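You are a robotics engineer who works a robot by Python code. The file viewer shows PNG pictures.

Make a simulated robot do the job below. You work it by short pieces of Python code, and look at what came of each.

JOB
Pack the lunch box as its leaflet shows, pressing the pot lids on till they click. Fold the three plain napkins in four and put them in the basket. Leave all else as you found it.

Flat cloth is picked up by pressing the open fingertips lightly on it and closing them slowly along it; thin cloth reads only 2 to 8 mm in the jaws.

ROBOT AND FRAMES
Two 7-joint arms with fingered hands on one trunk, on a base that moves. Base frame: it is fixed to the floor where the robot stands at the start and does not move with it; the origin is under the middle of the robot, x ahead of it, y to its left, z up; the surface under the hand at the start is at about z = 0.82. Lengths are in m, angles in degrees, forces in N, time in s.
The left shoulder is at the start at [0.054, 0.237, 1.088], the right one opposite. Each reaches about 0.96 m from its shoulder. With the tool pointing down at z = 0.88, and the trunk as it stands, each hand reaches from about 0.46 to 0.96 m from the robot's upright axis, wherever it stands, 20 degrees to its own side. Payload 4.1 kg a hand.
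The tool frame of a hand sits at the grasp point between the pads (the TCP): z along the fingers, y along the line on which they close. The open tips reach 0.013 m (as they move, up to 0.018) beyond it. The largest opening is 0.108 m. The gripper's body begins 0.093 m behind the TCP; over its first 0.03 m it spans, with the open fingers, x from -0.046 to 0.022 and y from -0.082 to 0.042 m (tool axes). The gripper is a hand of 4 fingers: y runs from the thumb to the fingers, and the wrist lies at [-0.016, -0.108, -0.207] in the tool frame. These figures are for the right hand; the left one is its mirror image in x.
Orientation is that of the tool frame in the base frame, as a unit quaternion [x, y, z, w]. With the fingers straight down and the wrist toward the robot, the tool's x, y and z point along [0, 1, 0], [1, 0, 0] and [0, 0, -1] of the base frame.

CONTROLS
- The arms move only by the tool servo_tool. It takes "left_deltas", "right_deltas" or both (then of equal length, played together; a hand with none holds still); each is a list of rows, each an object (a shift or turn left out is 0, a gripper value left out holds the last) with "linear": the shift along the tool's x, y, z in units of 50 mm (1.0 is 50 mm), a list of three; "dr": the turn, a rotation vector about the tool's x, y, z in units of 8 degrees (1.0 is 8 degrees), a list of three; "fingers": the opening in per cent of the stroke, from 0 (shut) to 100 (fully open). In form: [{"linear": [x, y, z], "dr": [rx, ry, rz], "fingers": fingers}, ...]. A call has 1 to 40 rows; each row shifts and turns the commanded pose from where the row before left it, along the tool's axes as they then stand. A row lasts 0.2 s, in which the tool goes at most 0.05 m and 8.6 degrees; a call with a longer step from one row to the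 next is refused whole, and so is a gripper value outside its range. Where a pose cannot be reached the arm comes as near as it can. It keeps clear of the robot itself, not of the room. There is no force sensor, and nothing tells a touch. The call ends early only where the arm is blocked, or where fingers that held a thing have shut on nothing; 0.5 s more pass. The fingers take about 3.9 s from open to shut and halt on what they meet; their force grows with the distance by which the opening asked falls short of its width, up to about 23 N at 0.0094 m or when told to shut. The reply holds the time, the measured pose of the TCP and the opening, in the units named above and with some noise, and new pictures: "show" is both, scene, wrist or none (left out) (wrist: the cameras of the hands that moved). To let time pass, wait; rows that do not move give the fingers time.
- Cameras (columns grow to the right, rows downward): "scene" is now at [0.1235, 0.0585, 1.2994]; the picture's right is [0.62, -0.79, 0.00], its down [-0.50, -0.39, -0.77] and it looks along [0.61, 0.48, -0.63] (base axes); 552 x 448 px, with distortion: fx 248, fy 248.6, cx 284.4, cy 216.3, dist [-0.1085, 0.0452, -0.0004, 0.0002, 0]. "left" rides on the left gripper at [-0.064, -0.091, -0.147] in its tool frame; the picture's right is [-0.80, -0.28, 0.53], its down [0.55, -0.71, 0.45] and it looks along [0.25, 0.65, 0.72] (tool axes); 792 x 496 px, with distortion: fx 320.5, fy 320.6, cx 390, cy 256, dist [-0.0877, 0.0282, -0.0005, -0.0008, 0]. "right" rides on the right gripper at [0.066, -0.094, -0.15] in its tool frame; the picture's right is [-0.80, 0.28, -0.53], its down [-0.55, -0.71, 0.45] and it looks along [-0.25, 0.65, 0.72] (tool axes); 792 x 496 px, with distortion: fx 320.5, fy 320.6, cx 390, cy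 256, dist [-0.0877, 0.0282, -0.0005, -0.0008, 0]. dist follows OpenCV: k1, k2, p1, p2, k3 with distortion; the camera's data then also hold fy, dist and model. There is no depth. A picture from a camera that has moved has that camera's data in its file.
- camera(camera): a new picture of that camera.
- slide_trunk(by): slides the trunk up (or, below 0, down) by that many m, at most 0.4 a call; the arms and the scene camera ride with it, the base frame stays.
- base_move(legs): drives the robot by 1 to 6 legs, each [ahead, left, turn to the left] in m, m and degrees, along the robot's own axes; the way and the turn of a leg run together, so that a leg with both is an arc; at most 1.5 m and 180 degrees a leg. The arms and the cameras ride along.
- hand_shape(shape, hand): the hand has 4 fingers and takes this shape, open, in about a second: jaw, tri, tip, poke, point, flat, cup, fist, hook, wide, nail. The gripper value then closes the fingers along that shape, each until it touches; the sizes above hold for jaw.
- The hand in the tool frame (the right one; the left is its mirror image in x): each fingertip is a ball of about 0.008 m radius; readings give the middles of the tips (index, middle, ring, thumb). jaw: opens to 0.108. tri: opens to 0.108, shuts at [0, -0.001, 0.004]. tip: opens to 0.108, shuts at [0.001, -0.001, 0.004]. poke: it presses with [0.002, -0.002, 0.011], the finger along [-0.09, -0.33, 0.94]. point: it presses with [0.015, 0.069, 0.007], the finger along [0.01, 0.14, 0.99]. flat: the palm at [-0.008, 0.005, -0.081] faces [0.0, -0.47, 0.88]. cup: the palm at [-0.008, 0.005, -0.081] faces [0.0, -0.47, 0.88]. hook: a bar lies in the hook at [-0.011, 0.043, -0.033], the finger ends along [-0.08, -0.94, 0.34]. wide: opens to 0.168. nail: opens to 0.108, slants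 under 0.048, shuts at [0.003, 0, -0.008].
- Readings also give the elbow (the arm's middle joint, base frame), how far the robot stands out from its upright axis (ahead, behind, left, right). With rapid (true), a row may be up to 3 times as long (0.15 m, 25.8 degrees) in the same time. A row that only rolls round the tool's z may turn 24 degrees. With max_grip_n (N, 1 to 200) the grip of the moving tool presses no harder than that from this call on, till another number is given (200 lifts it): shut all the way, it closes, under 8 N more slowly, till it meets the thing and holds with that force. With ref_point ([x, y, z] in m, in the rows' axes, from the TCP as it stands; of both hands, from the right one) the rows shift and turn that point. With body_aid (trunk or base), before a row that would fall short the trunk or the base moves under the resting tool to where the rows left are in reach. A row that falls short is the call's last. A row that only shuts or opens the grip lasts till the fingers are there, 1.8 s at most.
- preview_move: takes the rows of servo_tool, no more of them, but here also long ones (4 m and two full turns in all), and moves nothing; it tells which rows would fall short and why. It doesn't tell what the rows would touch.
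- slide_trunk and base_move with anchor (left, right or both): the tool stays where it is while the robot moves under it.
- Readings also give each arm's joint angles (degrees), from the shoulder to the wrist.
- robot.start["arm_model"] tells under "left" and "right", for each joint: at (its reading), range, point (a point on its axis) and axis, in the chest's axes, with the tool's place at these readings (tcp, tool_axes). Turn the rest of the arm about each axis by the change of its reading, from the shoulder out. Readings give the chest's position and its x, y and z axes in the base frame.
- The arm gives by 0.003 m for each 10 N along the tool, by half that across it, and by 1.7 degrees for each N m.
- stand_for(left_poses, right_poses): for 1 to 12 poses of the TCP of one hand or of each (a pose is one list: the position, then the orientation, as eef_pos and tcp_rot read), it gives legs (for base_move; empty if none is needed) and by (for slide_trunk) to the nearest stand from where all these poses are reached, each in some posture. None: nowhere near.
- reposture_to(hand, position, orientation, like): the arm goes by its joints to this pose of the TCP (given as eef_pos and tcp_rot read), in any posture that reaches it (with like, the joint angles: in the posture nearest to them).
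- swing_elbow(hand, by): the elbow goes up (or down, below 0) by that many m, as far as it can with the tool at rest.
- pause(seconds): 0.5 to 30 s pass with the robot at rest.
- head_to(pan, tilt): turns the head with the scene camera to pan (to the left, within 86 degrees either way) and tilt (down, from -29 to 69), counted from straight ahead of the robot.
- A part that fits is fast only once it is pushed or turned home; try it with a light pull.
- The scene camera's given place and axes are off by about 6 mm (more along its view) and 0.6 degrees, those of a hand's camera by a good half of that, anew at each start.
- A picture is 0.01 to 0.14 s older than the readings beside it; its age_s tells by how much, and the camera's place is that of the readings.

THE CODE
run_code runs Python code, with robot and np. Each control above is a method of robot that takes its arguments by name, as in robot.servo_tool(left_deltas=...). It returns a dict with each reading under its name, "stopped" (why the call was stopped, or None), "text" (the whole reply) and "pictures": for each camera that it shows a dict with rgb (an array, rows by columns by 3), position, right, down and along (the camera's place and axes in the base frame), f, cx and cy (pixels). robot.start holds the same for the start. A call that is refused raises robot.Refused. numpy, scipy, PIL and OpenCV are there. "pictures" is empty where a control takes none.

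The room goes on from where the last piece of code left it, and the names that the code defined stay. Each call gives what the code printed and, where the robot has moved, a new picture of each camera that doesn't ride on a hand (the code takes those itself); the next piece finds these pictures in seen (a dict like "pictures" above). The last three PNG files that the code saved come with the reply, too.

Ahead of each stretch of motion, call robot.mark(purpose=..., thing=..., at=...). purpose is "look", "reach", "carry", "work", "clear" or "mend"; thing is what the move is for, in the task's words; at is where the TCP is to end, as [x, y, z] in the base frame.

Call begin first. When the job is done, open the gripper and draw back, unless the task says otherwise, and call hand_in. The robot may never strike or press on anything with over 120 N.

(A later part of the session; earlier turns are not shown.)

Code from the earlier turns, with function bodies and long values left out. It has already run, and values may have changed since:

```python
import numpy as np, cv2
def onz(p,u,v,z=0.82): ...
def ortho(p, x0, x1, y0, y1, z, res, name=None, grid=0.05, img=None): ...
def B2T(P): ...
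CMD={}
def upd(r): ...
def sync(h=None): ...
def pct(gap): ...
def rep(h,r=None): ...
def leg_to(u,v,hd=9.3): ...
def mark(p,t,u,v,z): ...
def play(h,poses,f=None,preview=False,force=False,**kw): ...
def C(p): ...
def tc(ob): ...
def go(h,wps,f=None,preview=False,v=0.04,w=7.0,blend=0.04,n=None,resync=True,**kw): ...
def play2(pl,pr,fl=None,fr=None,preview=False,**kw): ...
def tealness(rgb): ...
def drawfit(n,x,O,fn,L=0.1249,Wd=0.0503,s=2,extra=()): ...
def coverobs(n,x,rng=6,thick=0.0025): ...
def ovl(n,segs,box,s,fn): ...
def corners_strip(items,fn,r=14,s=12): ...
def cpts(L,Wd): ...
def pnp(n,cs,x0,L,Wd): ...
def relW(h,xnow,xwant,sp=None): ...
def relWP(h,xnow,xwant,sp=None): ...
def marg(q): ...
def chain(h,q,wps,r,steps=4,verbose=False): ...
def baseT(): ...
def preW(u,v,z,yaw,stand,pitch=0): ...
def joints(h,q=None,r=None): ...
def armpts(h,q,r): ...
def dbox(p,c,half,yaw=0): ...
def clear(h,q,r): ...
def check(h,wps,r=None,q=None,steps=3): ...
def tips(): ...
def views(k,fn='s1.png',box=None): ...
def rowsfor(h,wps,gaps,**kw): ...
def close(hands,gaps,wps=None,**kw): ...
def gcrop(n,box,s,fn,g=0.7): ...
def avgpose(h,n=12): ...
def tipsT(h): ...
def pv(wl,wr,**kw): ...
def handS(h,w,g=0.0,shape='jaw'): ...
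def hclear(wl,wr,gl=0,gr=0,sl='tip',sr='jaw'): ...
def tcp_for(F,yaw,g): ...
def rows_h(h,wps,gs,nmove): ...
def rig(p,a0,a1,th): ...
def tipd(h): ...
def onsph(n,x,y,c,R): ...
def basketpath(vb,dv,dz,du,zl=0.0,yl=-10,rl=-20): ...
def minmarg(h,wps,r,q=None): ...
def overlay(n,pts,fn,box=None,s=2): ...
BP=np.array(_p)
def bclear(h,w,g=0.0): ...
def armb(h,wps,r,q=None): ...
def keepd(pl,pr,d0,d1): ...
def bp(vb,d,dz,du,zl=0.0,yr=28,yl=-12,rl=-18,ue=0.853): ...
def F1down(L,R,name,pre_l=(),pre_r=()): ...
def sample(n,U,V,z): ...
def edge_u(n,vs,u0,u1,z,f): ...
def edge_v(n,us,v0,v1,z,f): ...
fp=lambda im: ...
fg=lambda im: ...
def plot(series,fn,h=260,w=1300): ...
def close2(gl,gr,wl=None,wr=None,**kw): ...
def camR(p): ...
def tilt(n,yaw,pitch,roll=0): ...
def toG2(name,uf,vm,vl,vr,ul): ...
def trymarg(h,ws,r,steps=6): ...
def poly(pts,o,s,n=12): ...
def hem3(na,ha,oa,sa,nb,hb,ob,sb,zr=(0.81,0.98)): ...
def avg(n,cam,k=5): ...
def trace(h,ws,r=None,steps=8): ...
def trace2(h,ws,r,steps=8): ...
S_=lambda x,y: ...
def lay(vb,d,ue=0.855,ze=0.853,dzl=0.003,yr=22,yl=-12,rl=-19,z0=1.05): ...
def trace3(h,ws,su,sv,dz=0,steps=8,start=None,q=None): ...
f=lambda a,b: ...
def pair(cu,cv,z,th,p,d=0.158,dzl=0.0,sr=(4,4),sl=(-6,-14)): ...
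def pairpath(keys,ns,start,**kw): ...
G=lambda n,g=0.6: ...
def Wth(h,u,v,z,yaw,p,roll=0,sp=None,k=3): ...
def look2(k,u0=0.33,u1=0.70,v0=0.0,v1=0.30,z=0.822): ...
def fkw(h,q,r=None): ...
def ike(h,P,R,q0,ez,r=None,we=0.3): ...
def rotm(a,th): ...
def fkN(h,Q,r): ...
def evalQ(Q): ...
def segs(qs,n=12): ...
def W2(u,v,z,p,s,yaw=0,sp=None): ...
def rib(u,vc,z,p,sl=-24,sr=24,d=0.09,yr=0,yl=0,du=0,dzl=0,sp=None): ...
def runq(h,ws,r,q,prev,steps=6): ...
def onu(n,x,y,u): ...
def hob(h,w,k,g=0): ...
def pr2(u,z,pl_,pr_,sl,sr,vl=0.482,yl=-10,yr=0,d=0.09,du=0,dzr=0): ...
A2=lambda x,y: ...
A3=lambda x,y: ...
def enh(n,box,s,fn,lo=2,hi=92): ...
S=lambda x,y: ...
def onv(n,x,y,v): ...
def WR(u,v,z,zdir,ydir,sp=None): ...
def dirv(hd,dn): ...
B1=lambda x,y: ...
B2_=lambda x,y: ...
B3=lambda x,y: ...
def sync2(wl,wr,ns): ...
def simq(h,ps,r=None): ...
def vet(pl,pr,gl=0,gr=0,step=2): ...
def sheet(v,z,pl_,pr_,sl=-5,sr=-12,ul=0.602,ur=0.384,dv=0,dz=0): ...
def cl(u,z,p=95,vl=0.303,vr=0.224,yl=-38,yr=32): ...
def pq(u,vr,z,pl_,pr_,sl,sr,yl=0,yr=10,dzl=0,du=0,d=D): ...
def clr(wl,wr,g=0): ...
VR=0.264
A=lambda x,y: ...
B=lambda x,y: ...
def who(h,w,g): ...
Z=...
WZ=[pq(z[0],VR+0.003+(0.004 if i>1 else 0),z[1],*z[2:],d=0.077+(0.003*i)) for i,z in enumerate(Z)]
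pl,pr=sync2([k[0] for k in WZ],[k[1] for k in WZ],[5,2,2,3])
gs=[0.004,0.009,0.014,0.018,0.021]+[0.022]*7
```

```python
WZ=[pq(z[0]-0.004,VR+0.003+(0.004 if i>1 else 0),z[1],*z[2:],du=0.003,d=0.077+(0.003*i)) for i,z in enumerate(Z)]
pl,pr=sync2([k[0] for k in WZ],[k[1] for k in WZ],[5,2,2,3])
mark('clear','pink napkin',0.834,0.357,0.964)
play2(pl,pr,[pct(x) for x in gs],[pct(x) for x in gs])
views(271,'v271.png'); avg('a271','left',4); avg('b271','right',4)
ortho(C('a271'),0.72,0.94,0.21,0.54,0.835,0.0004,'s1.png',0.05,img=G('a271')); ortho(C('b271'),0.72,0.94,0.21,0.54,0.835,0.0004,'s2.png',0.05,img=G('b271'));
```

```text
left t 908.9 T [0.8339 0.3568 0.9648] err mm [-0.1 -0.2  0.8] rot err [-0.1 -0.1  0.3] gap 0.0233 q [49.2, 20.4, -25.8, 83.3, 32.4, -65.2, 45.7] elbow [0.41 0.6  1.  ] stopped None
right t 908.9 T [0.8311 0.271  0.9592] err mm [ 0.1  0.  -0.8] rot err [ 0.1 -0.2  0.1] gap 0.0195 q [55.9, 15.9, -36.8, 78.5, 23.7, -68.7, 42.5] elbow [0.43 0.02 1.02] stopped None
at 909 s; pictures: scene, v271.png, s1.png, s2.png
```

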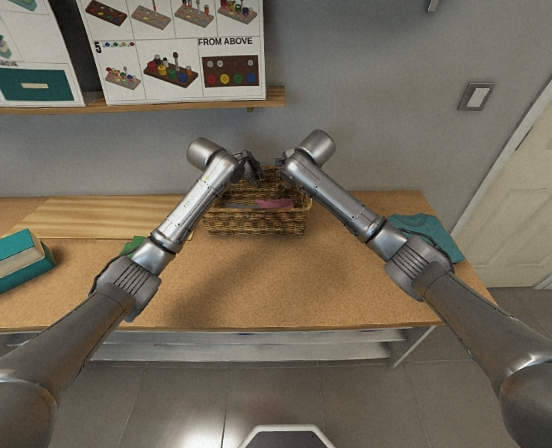

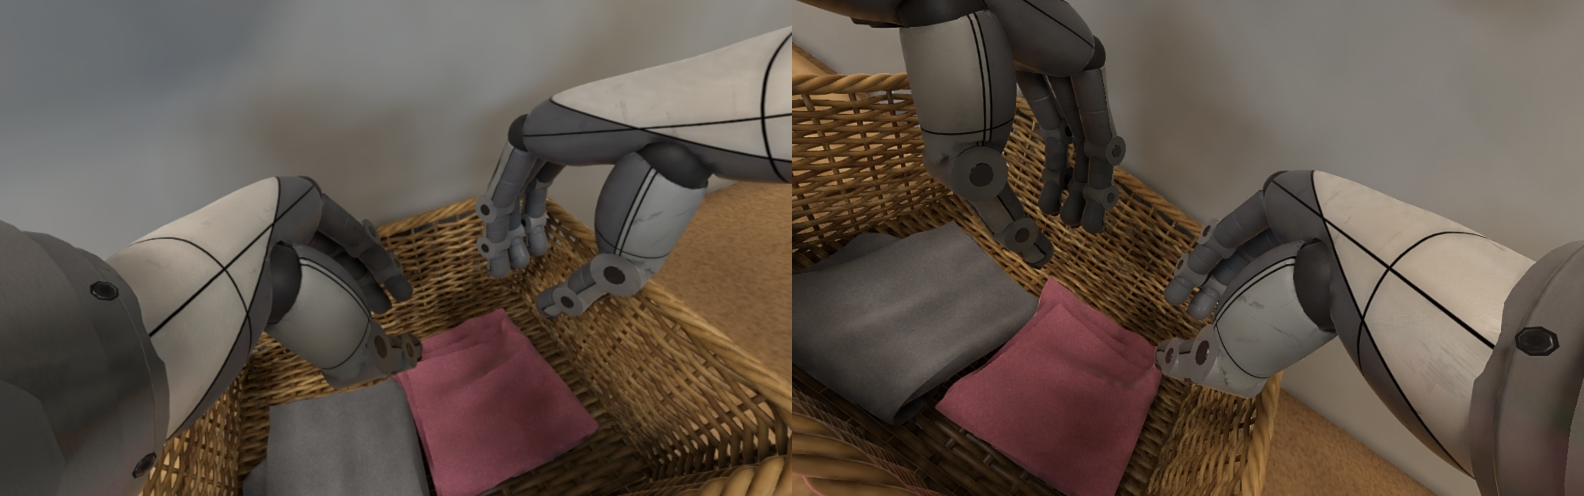

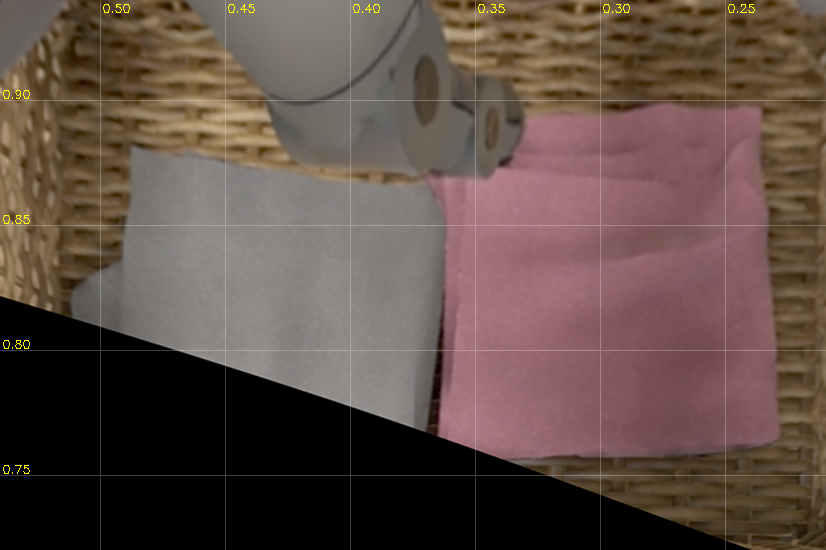

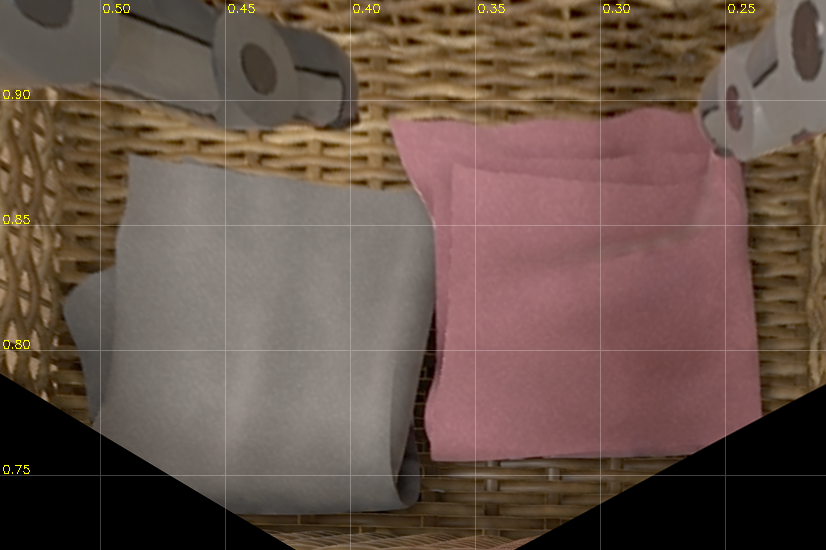

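```python
gcrop('b271',(215,255,315,345),12,'s1.png',0.55)
gcrop('b271',(0,205,260,430),5,'s2.png',0.55)
gcrop('a271',(225,365,445,496),6,'s3.png',0.55)
```

```text
at 909 s; pictures: s1.png, s2.png, s3.png
```

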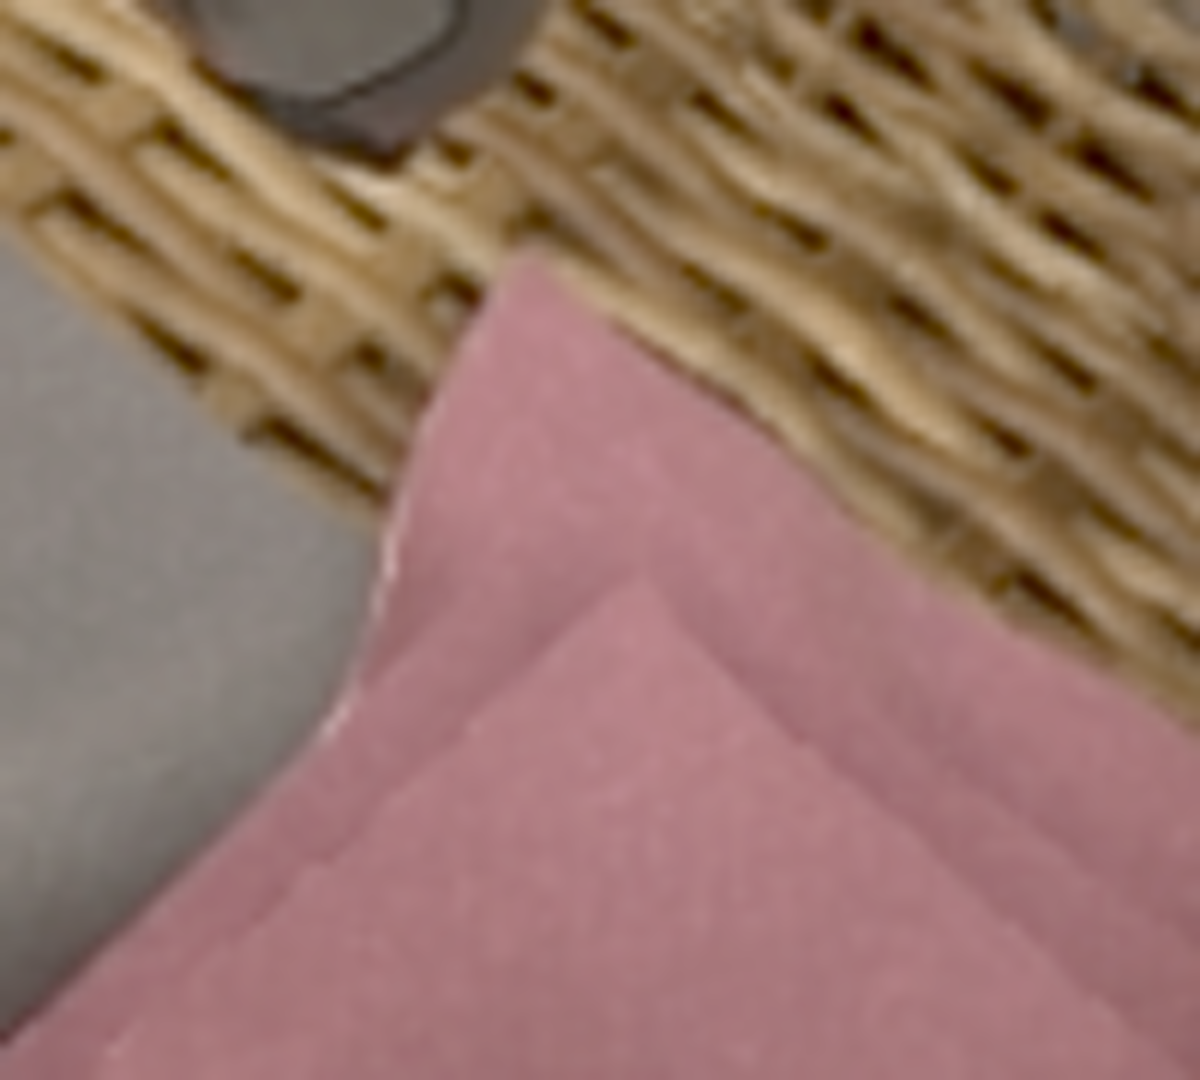

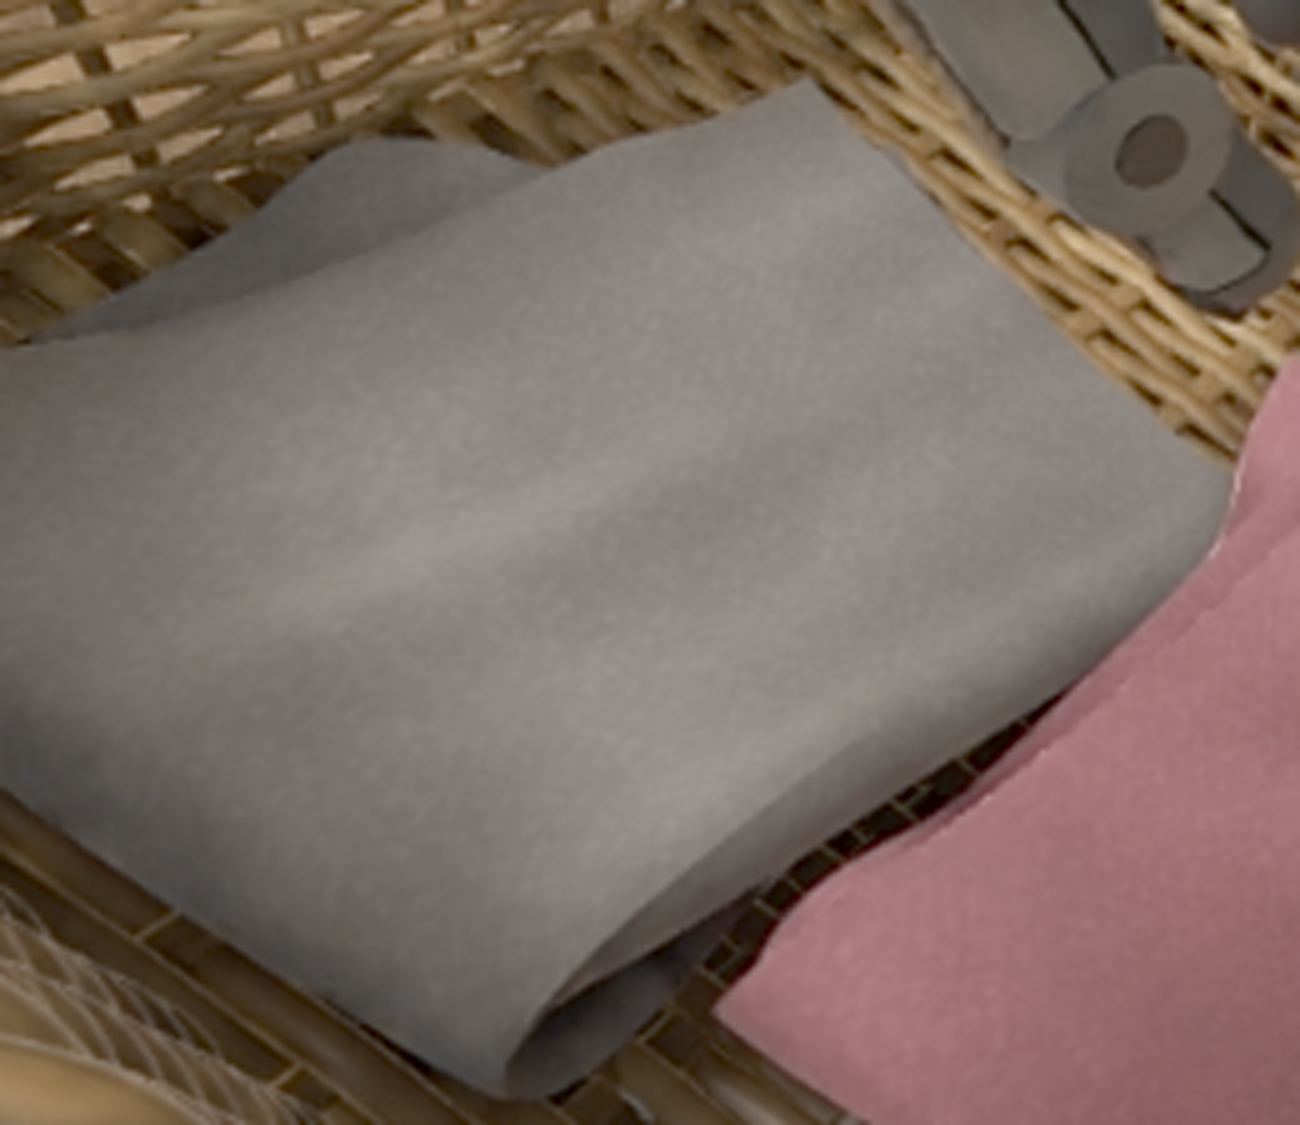

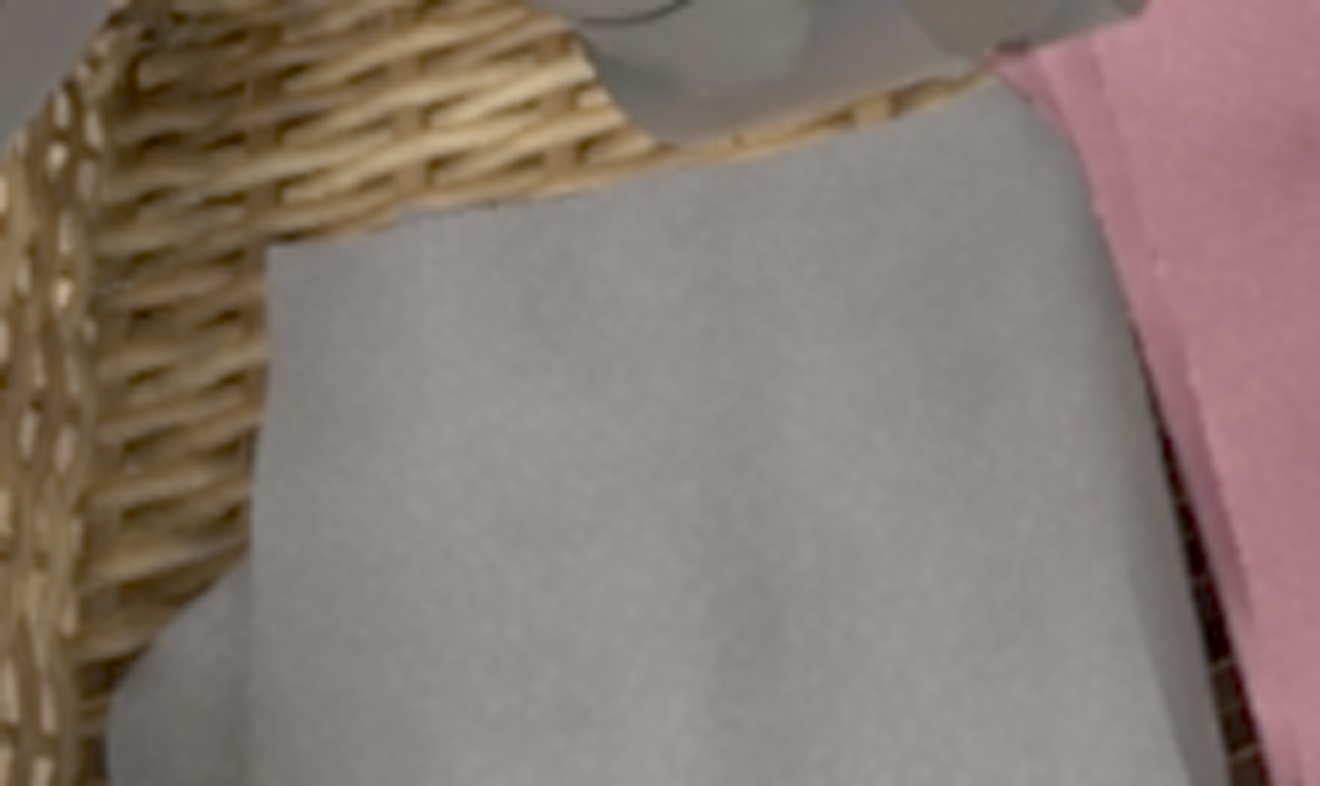

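```python
def tipsW(h,w,g):
    Tt=np.array([[0.009,0.008+g/2,0.004],[-0.01,0.008+g/2,0.004],[-0.028,0.008+g/2,0.0],[0.001-0.074*g,-0.009-g/2,0.003]]); Tt[:,0]*=(1 if h=='right' else -1)
    return np.array([B2T(p) for p in w[0]+w[1].apply(Tt)])
for p in [(808,78),(890,158),(1000,270),(1170,430),(1230,470),(370,138),(530,165),(1210,560)]:
    print([onz(C('b271'),0+p[0]/5,205+p[1]/5,z).round(3) for z in (0.829,0.84)])
print('corner',end=' ');tc([('b271',808/5,205+78/5),('a271',225+267/6,365+247/6)])
print('corner2',end=' ');tc([('b271',890/5,205+155/5),('a271',225+400/6,365+210/6)])
print('fold corner',end=' ');tc([('b271',1232/5,205+475/5),('a271',225+1010/6,365+80/6)])
G0=0.035
for vl,vr in ((0.458,0.382),):
  for sl,yl,sr,yr in [(-6,-15,12,22),(-4,-20,10,25),(-8,-10,14,18),(0,-25,8,30),(-10,-5,18,12)]:
    for p in (-4,):
        wl=W2(0.858,vl,0.841,p,sl,yl); wr=W2(0.85,vr,0.843,p,sr,yr)
        print((sl,yl,sr,yr,p),who('left',wl,G0),who('right',wr,G0),round(clr(wl,wr,G0)[2],3))
        print('     ',tipsW('left',wl,G0).round(3).tolist(),tipsW('right',wr,G0).round(3).tolist())
```

```text
[array([0.882, 0.492, 0.829]), array([0.875, 0.484, 0.84 ])]
[array([0.879, 0.468, 0.829]), array([0.872, 0.461, 0.84 ])]
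[array([0.874, 0.435, 0.829]), array([0.867, 0.43 , 0.84 ])]
[array([0.868, 0.39 , 0.829]), array([0.861, 0.386, 0.84 ])]
[array([0.868, 0.377, 0.829]), array([0.862, 0.373, 0.84 ])]
[array([0.823, 0.519, 0.829]), array([0.818, 0.509, 0.84 ])]
[array([0.835, 0.501, 0.829]), array([0.83 , 0.492, 0.84 ])]
[array([0.852, 0.367, 0.829]), array([0.846, 0.364, 0.84 ])]
corner [0.8784 0.4863 0.8369] [array([ 1.2, -0.8]), array([0. , 1.4])]
corner2 [0.879  0.4662 0.8326] [array([ 1.6, -1.1]), array([0.1, 1.9])]
fold corner [0.8537 0.3678 0.8543] [array([ 1.2, -1. ]), array([0.2, 1.5])]
(-6, -15, 12, 22, -4) (-0.005, 22, [0.93, 0.49, 0.85], 0.823) (-0.002, 22, [0.93, 0.36, 0.85], 0.822) 0.005
      [[0.88, 0.442, 0.836], [0.885, 0.461, 0.834], [0.89, 0.478, 0.836], [0.833, 0.466, 0.84]] [[0.87, 0.4, 0.839], [0.877, 0.383, 0.835], [0.883, 0.366, 0.835], [0.826, 0.371, 0.842]]
(-4, -20, 10, 25, -4) (-0.007, 22, [0.93, 0.47, 0.87], 0.824) (-0.002, 22, [0.93, 0.36, 0.85], 0.823) 0.002
      [[0.879, 0.441, 0.836], [0.885, 0.459, 0.835], [0.891, 0.476, 0.837], [0.833, 0.468, 0.84]] [[0.869, 0.401, 0.839], [0.877, 0.384, 0.836], [0.884, 0.368, 0.836], [0.826, 0.37, 0.842]]
(-8, -10, 14, 18, -4) (-0.004, 22, [0.93, 0.49, 0.85], 0.822) (-0.001, 22, [0.93, 0.36, 0.85], 0.821) 0.002
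      [[0.881, 0.444, 0.837], [0.884, 0.463, 0.834], [0.888, 0.481, 0.835], [0.832, 0.464, 0.84]] [[0.871, 0.399, 0.84], [0.876, 0.381, 0.835], [0.882, 0.364, 0.834], [0.825, 0.373, 0.842]]
(0, -25, 8, 30, -4) (-0.008, 22, [0.93, 0.47, 0.87], 0.826) (-0.002, 22, [0.93, 0.37, 0.85], 0.824) -0.007
      [[0.877, 0.439, 0.835], [0.885, 0.456, 0.835], [0.893, 0.473, 0.839], [0.835, 0.471, 0.84]] [[0.867, 0.403, 0.839], [0.876, 0.386, 0.836], [0.886, 0.371, 0.837], [0.827, 0.368, 0.842]]
(-10, -5, 18, 12, -4) (-0.002, 22, [0.93, 0.49, 0.85], 0.821) (0.001, 22, [0.93, 0.35, 0.85], 0.82) 0.001
      [[0.882, 0.446, 0.837], [0.884, 0.465, 0.834], [0.885, 0.483, 0.834], [0.832, 0.461, 0.84]] [[0.873, 0.397, 0.84], [0.876, 0.379, 0.834], [0.88, 0.361, 0.833], [0.824, 0.376, 0.842]]
at 909 s; pictures: none, as the robot has not moved
```

```python
sync()
wl=[W2(0.84,0.325,0.985,4,-8,-4)]; wr=[W2(0.79,0.185,1.0,14,24,12)]
pl,pr=sync2(wl,wr,[4]); aa,ob=vet(pl,pr,0.03,0.03,step=1)
assert aa>0.02 and min(ob.values())>0.012
mark('mend','grey napkin: tucked corner',0.84,0.46,0.985)
play2(pl,pr,pct(0.032),pct(0.045))
r=upd(robot.base_move(legs=[leg_to(0.015,0.42)])); sync(); print(r['stopped'],baseT()); rep('left');rep('right')
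views(272,'v272.png'); avg('a272','left',4); avg('b272','right',4); avg('s272','scene',4)
ortho(C('a272'),0.72,0.96,0.30,0.56,0.833,0.0004,'s1.png',0.05,img=G('a272')); ortho(C('b272'),0.72,0.96,0.30,0.56,0.833,0.0004,'s2.png',0.05,img=G('b272'));
```

```text
marg 38 42 err 0.0 0.0 arm-arm 0.049 {'shelf': 0.023, 'bracket': 0.063, 'basket': 0.013} d 0.1 0.149 qL [ 60.  17. -35.  75.  27. -77.  45.] qR [ 45.  27. -24.  96.  41. -65.  36.]
left t 910.3 T [0.84   0.3248 0.9848] err mm [ 0.  -0.2 -0.2] rot err [ 0.3 -0.1 -0.4] gap 0.0324 q [60.5, 17.1, -34.8, 75.3, 27.3, -77.0, 44.8] elbow [0.45 0.55 1.05] stopped None
right t 910.3 T [0.7909 0.1849 1.0009] err mm [ 0.9 -0.1  0.9] rot err [-0.3  0.  -0.1] gap 0.0423 q [45.4, 27.0, -23.6, 95.9, 41.3, -66.2, 36.2] elbow [ 0.39 -0.08  0.99] stopped None
None (np.float64(0.011805763068373354), np.float64(0.42295153854593487), 0.0)
left t 912.1 T [0.8357 0.4667 0.985 ] err mm [0. 0. 0.] rot err [0. 0. 0.] gap 0.0324 q [60.4, 17.1, -34.7, 75.3, 27.3, -77.0, 44.8] elbow [0.45 0.69 1.05] stopped None
right t 912.1 T [0.7867 0.3269 1.0004] err mm [0. 0. 0.] rot err [0. 0. 0.] gap 0.0423 q [45.4, 27.0, -23.6, 96.0, 41.2, -66.3, 36.3] elbow [0.39 0.06 0.99] stopped None
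at 912 s; pictures: scene, v272.png, s1.png, s2.png
```

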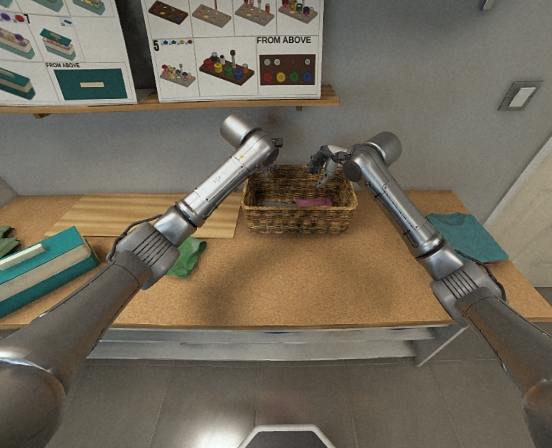

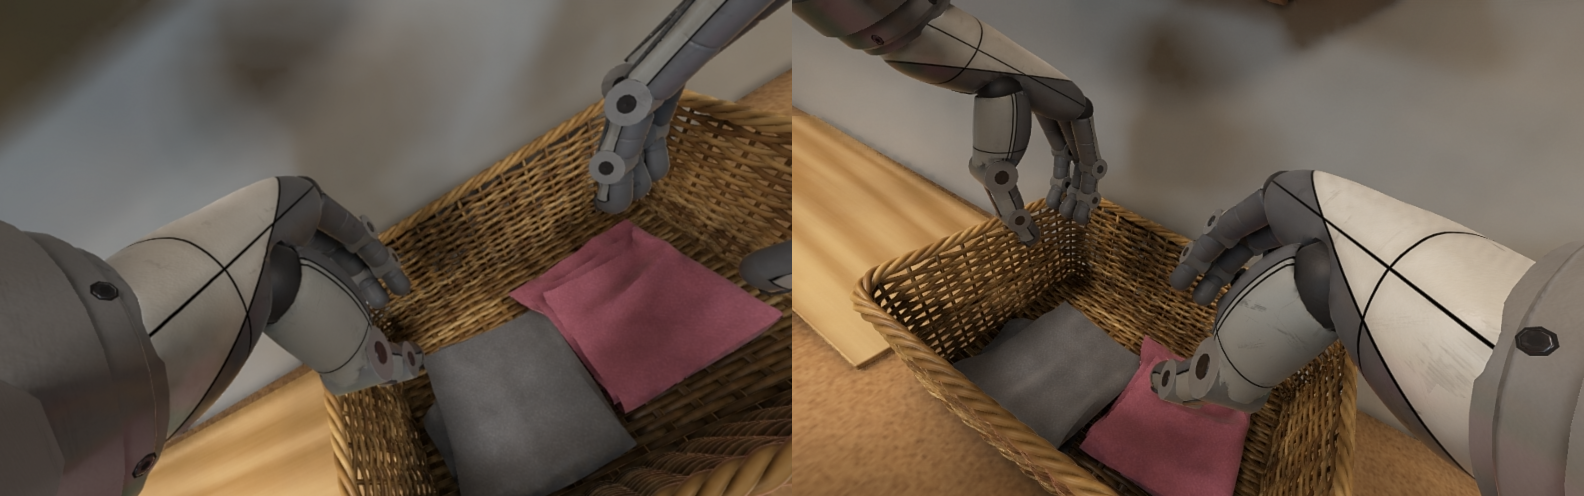

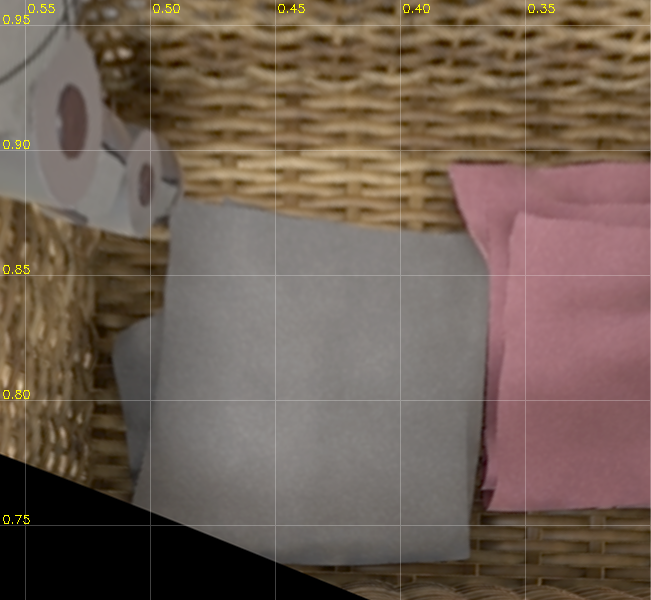

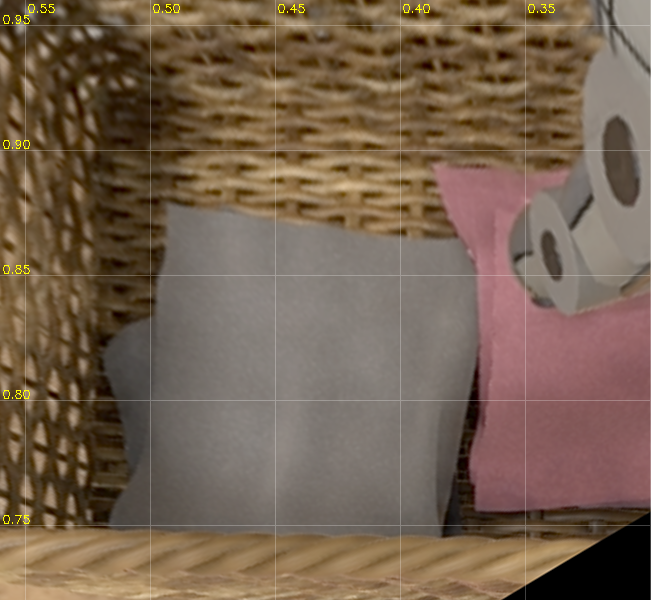

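```python
wl=[W2(0.853,0.457,0.90,-3,-3,2),W2(0.857,0.455,0.845,-5,-2,2)]
print([who('left',w,0.034) for w in wl], tipsW('left',wl[-1],0.034).round(3))
pl,pr=sync2(wl,[CMD['right']]*2,[3,3]); aa,ob=vet(pl,pr,0.034,0.045,step=1)
assert aa>0.015
mark('mend','grey napkin: top leaf',0.857,0.455,0.845)
play('left',pl,pct(0.034))
print(tipsT('left'))
views(273,'v273.png'); avg('a273','left',4); avg('b273','right',4)
gcrop('a273',(320,220,600,440),5,'s1.png',0.55); gcrop('b273',(190,240,390,400),7,'s2.png',0.55)
```

```text
[(0.017, 14, [0.94, 0.45, 0.93], 0.884), (0.003, 14, [0.93, 0.45, 0.87], 0.829)] [[0.882 0.447 0.839]
 [0.881 0.466 0.838]
 [0.881 0.484 0.842]
 [0.831 0.455 0.844]]
marg 29 49 err 0.0 0.0 arm-arm 0.031 {'table': 0.011, 'shelf': 0.021, 'basket': 0.003} d 0.154 0.213 qL [ 65.   6. -42.  42.  27. -64.  45.] qR [ 46.  27. -24.  95.  41. -66.  36.]
left t 914.4 T [0.857  0.4546 0.8456] err mm [ 0.  -0.4  0.6] rot err [ 0.2 -0.2 -0. ] gap 0.0338 q [64.5, 6.2, -41.2, 43.0, 25.7, -65.0, 45.0] elbow [0.45 0.61 1.06] stopped None
[[0.8803 0.4466 0.8403]
 [0.8803 0.4657 0.8392]
 [0.881  0.4823 0.8422]
 [0.8315 0.4558 0.8444]]
at 914 s; pictures: scene, v273.png, s1.png, s2.png
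```

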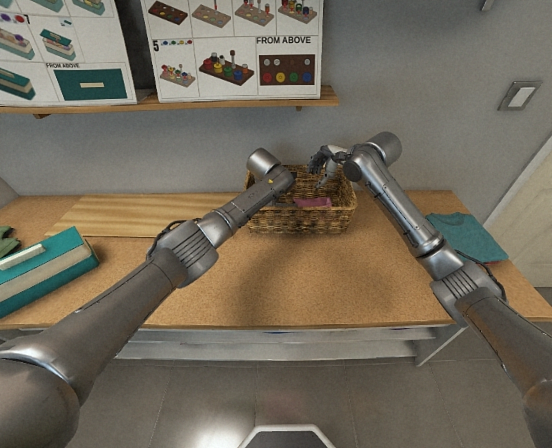

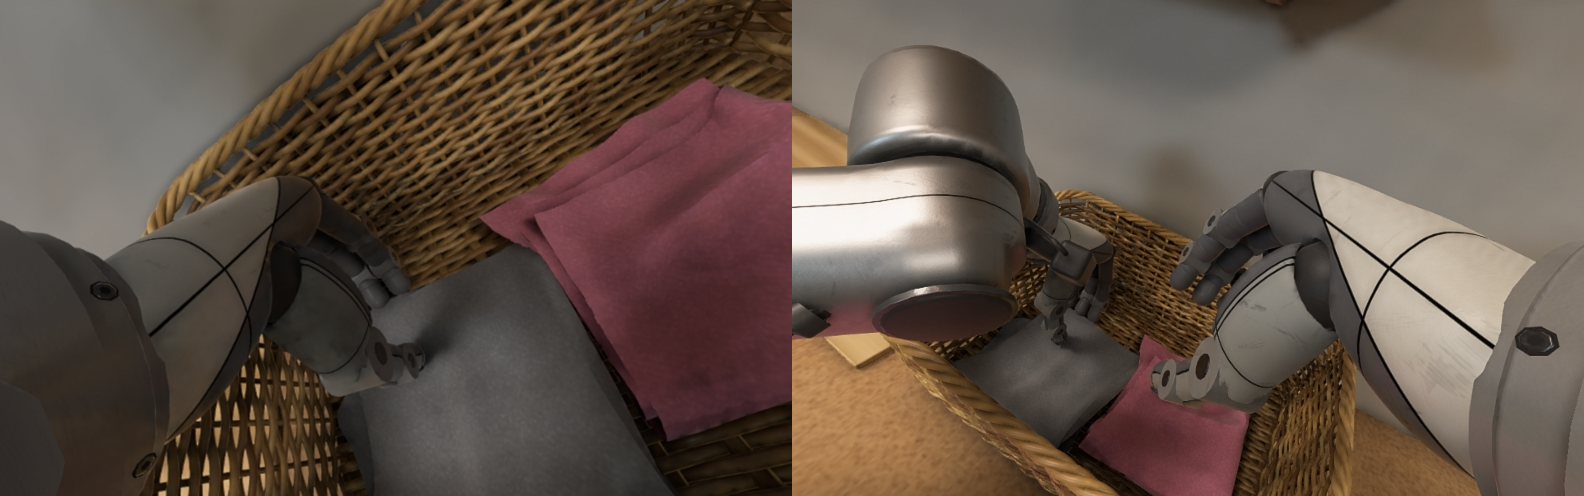

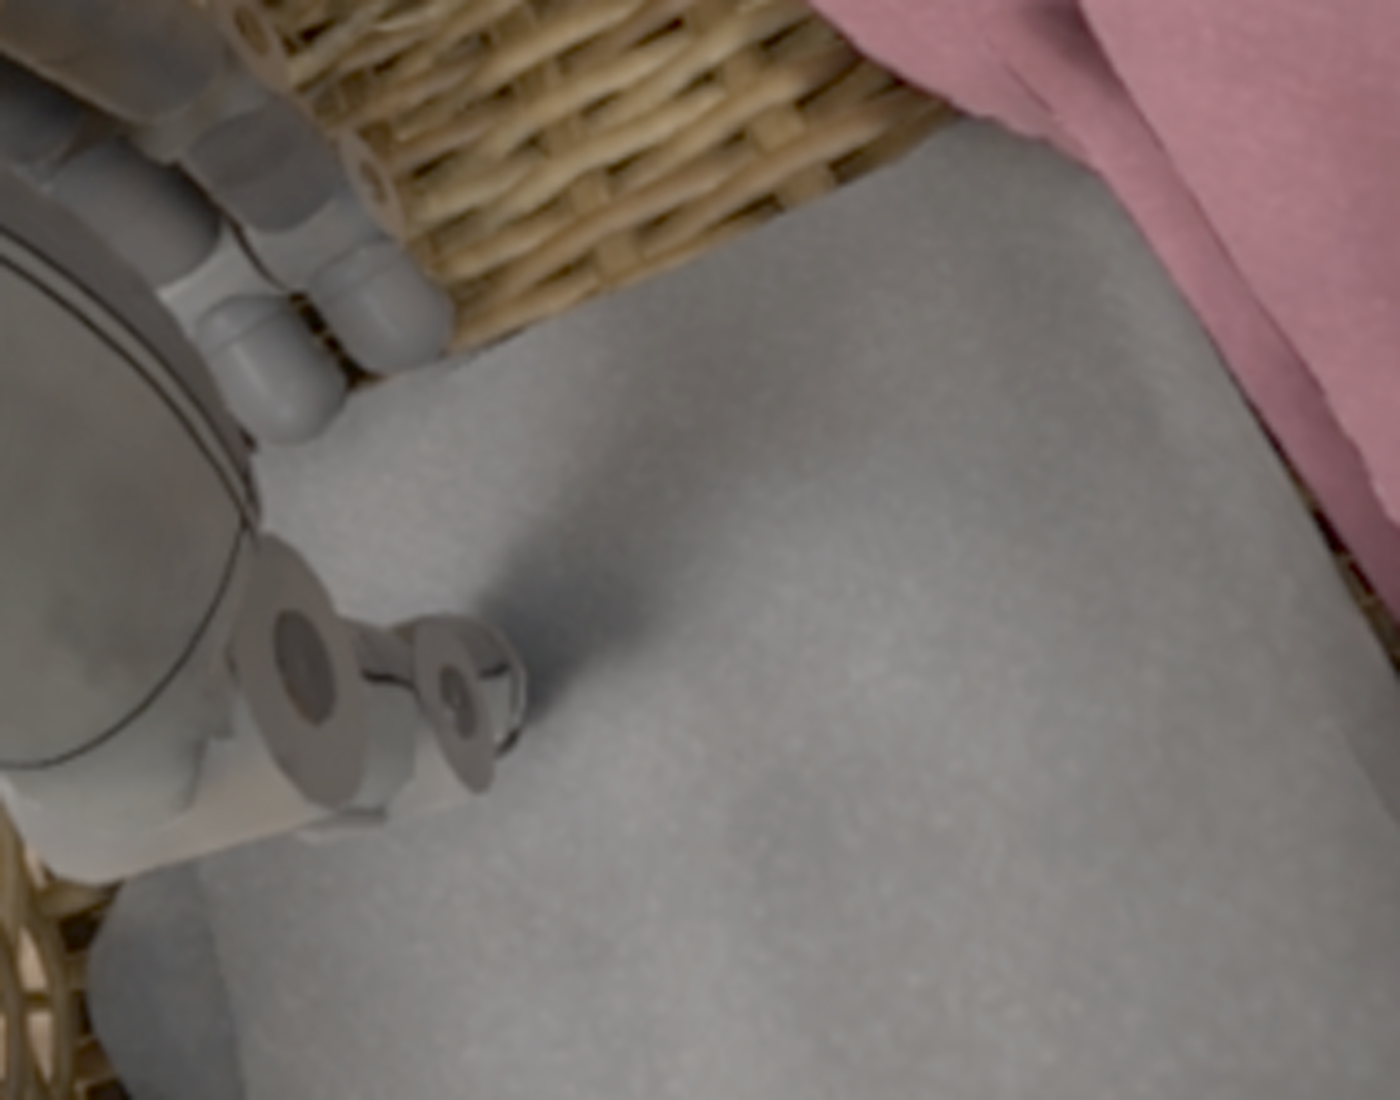

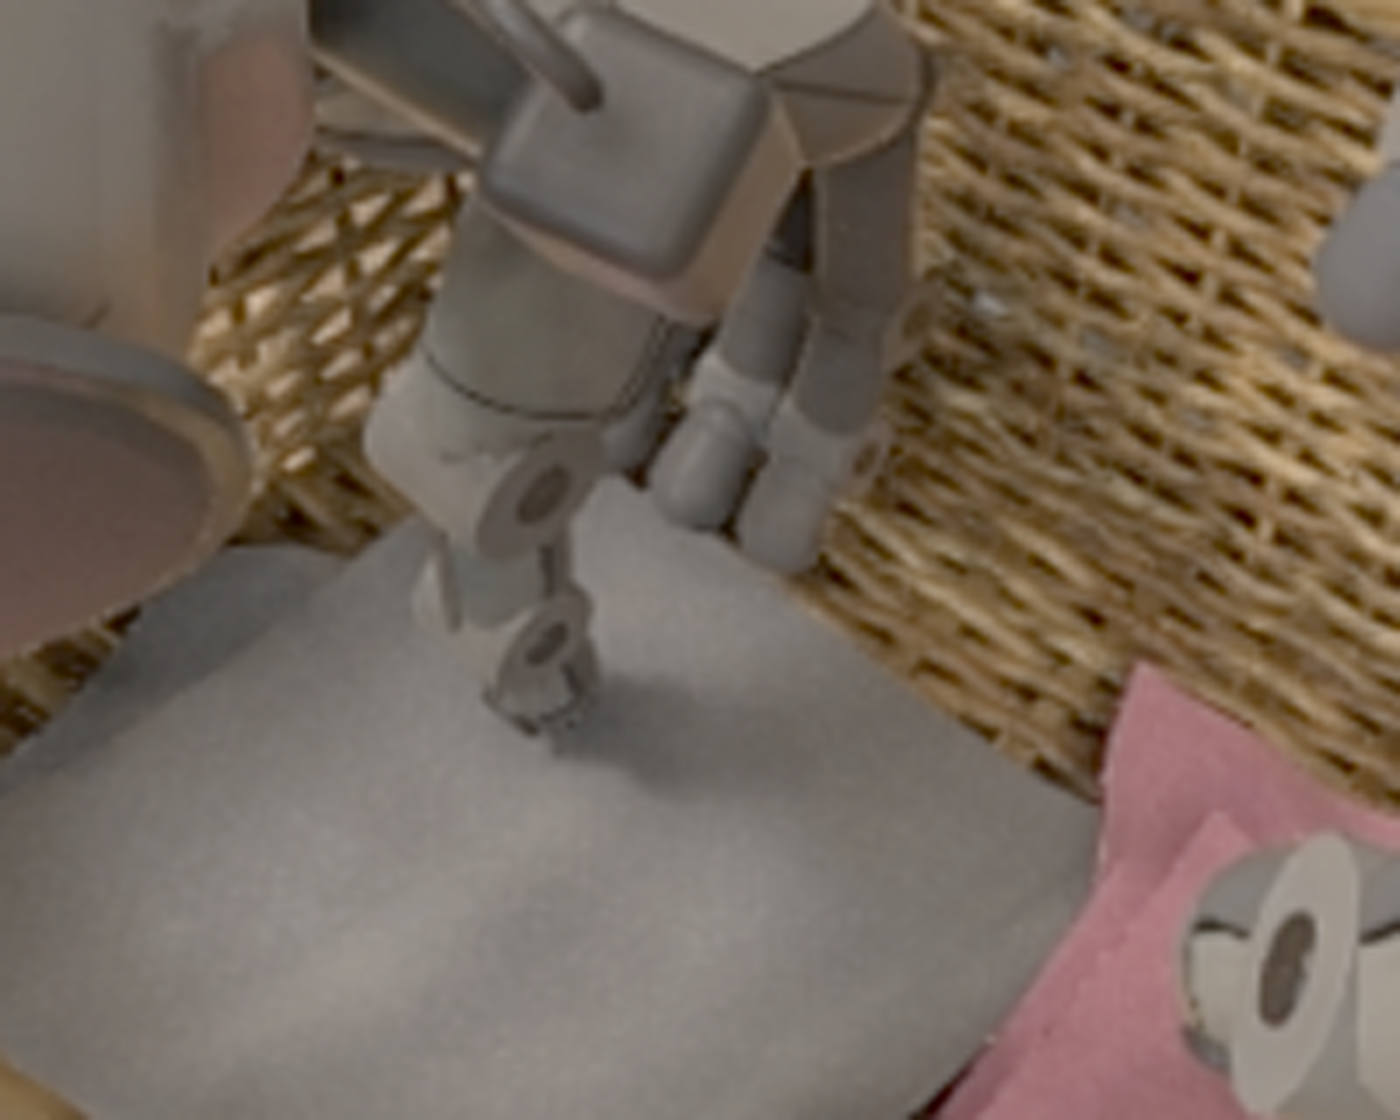

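```python
go('left',[W2(0.859,0.455,0.8395,-6,-2,2)],f=pct(0.037),n=2,resync=False)
print(tipsT('left'))
avg('a274','left',4); avg('b274','right',4)
gcrop('a274',(320,220,600,440),5,'s1.png',0.55); gcrop('b274',(190,240,390,400),7,'s2.png',0.55)
```

```text
left t 915.3 T [0.8601 0.4558 0.8441] err mm [1.1 0.8 4.6] rot err [ 0.2 -0.4  0.1] gap 0.0376 q [66.3, 5.2, -41.2, 38.5, 27.6, -63.5, 43.4] elbow [0.45 0.6  1.07] stopped None
[[0.8835 0.4477 0.8391]
 [0.8833 0.4656 0.8385]
 [0.8859 0.4834 0.8399]
 [0.8329 0.4573 0.8426]]
at 915 s; pictures: scene, s1.png, s2.png
```

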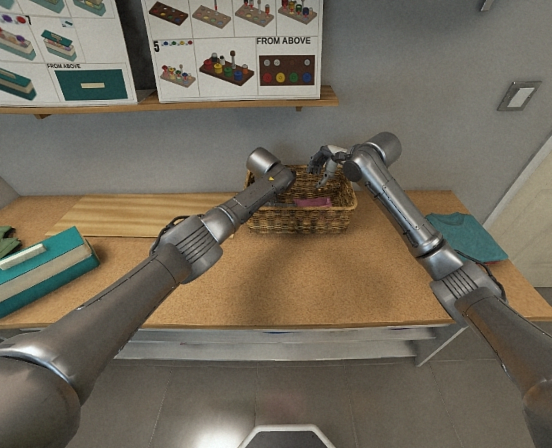

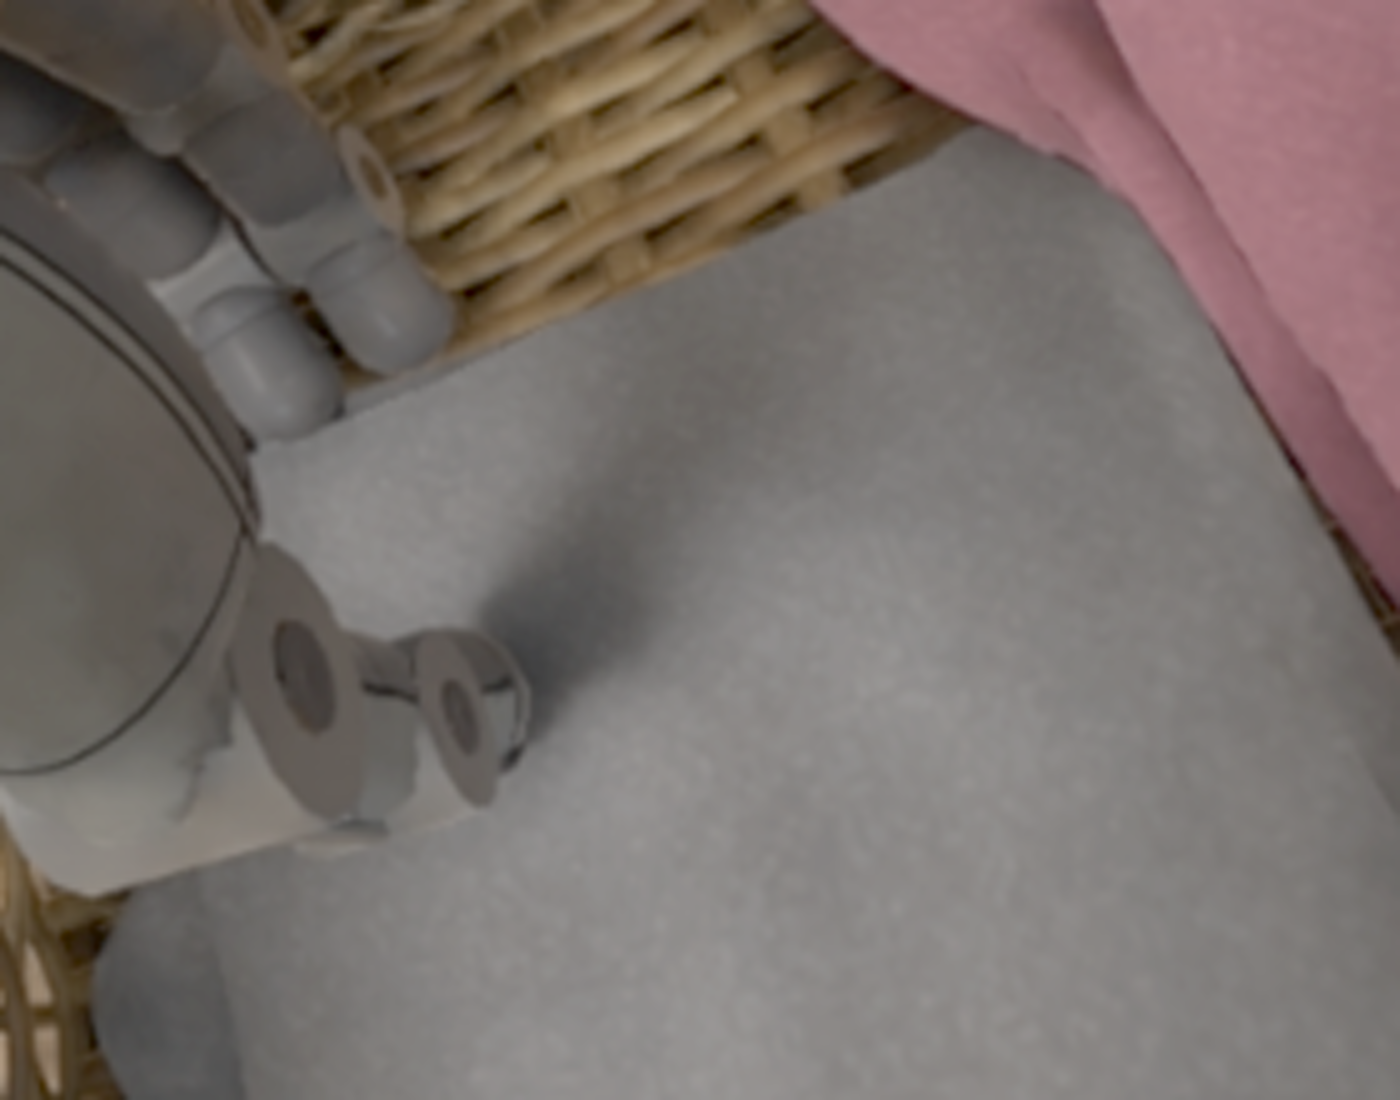

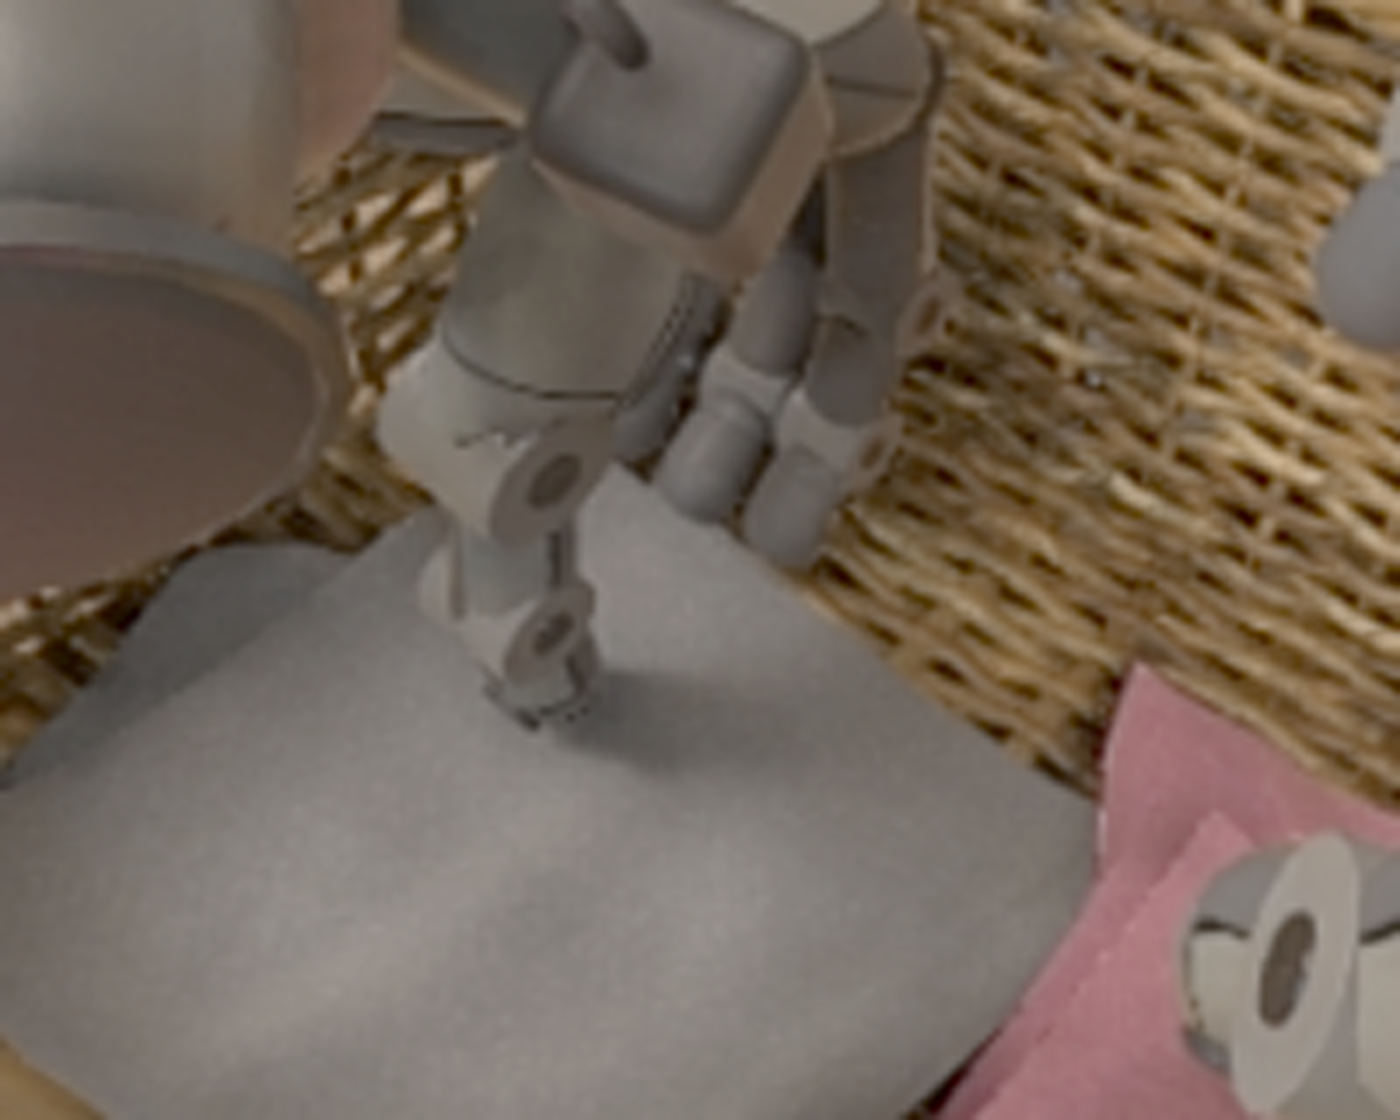

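```python
close(['left'],[0.033,0.029,0.025,0.021,0.018],wps={'left':[W2(0.856,0.455,0.8425,-9,-2,2),W2(0.851,0.455,0.8415,-10,-2,2)]},max_grip_n=20)
print(tipsT('left'))
avg('a275','left',4); avg('b275','right',4)
gcrop('a275',(320,220,600,440),5,'s1.png',0.55); gcrop('b275',(190,240,390,400),7,'s2.png',0.55)
```

```text
left t 916.9 T [0.8529 0.4548 0.8428] err mm [ 1.9 -0.2  1.3] rot err [-0.  -0.1  0. ] gap 0.012 q [68.7, 4.1, -40.2, 34.1, 31.6, -65.5, 40.4] elbow [0.45 0.59 1.08] stopped None
[[0.8616 0.4475 0.8381]
 [0.8627 0.4654 0.8381]
 [0.8618 0.4826 0.8406]
 [0.8473 0.4526 0.8423]]
at 917 s; pictures: scene, s1.png, s2.png
```

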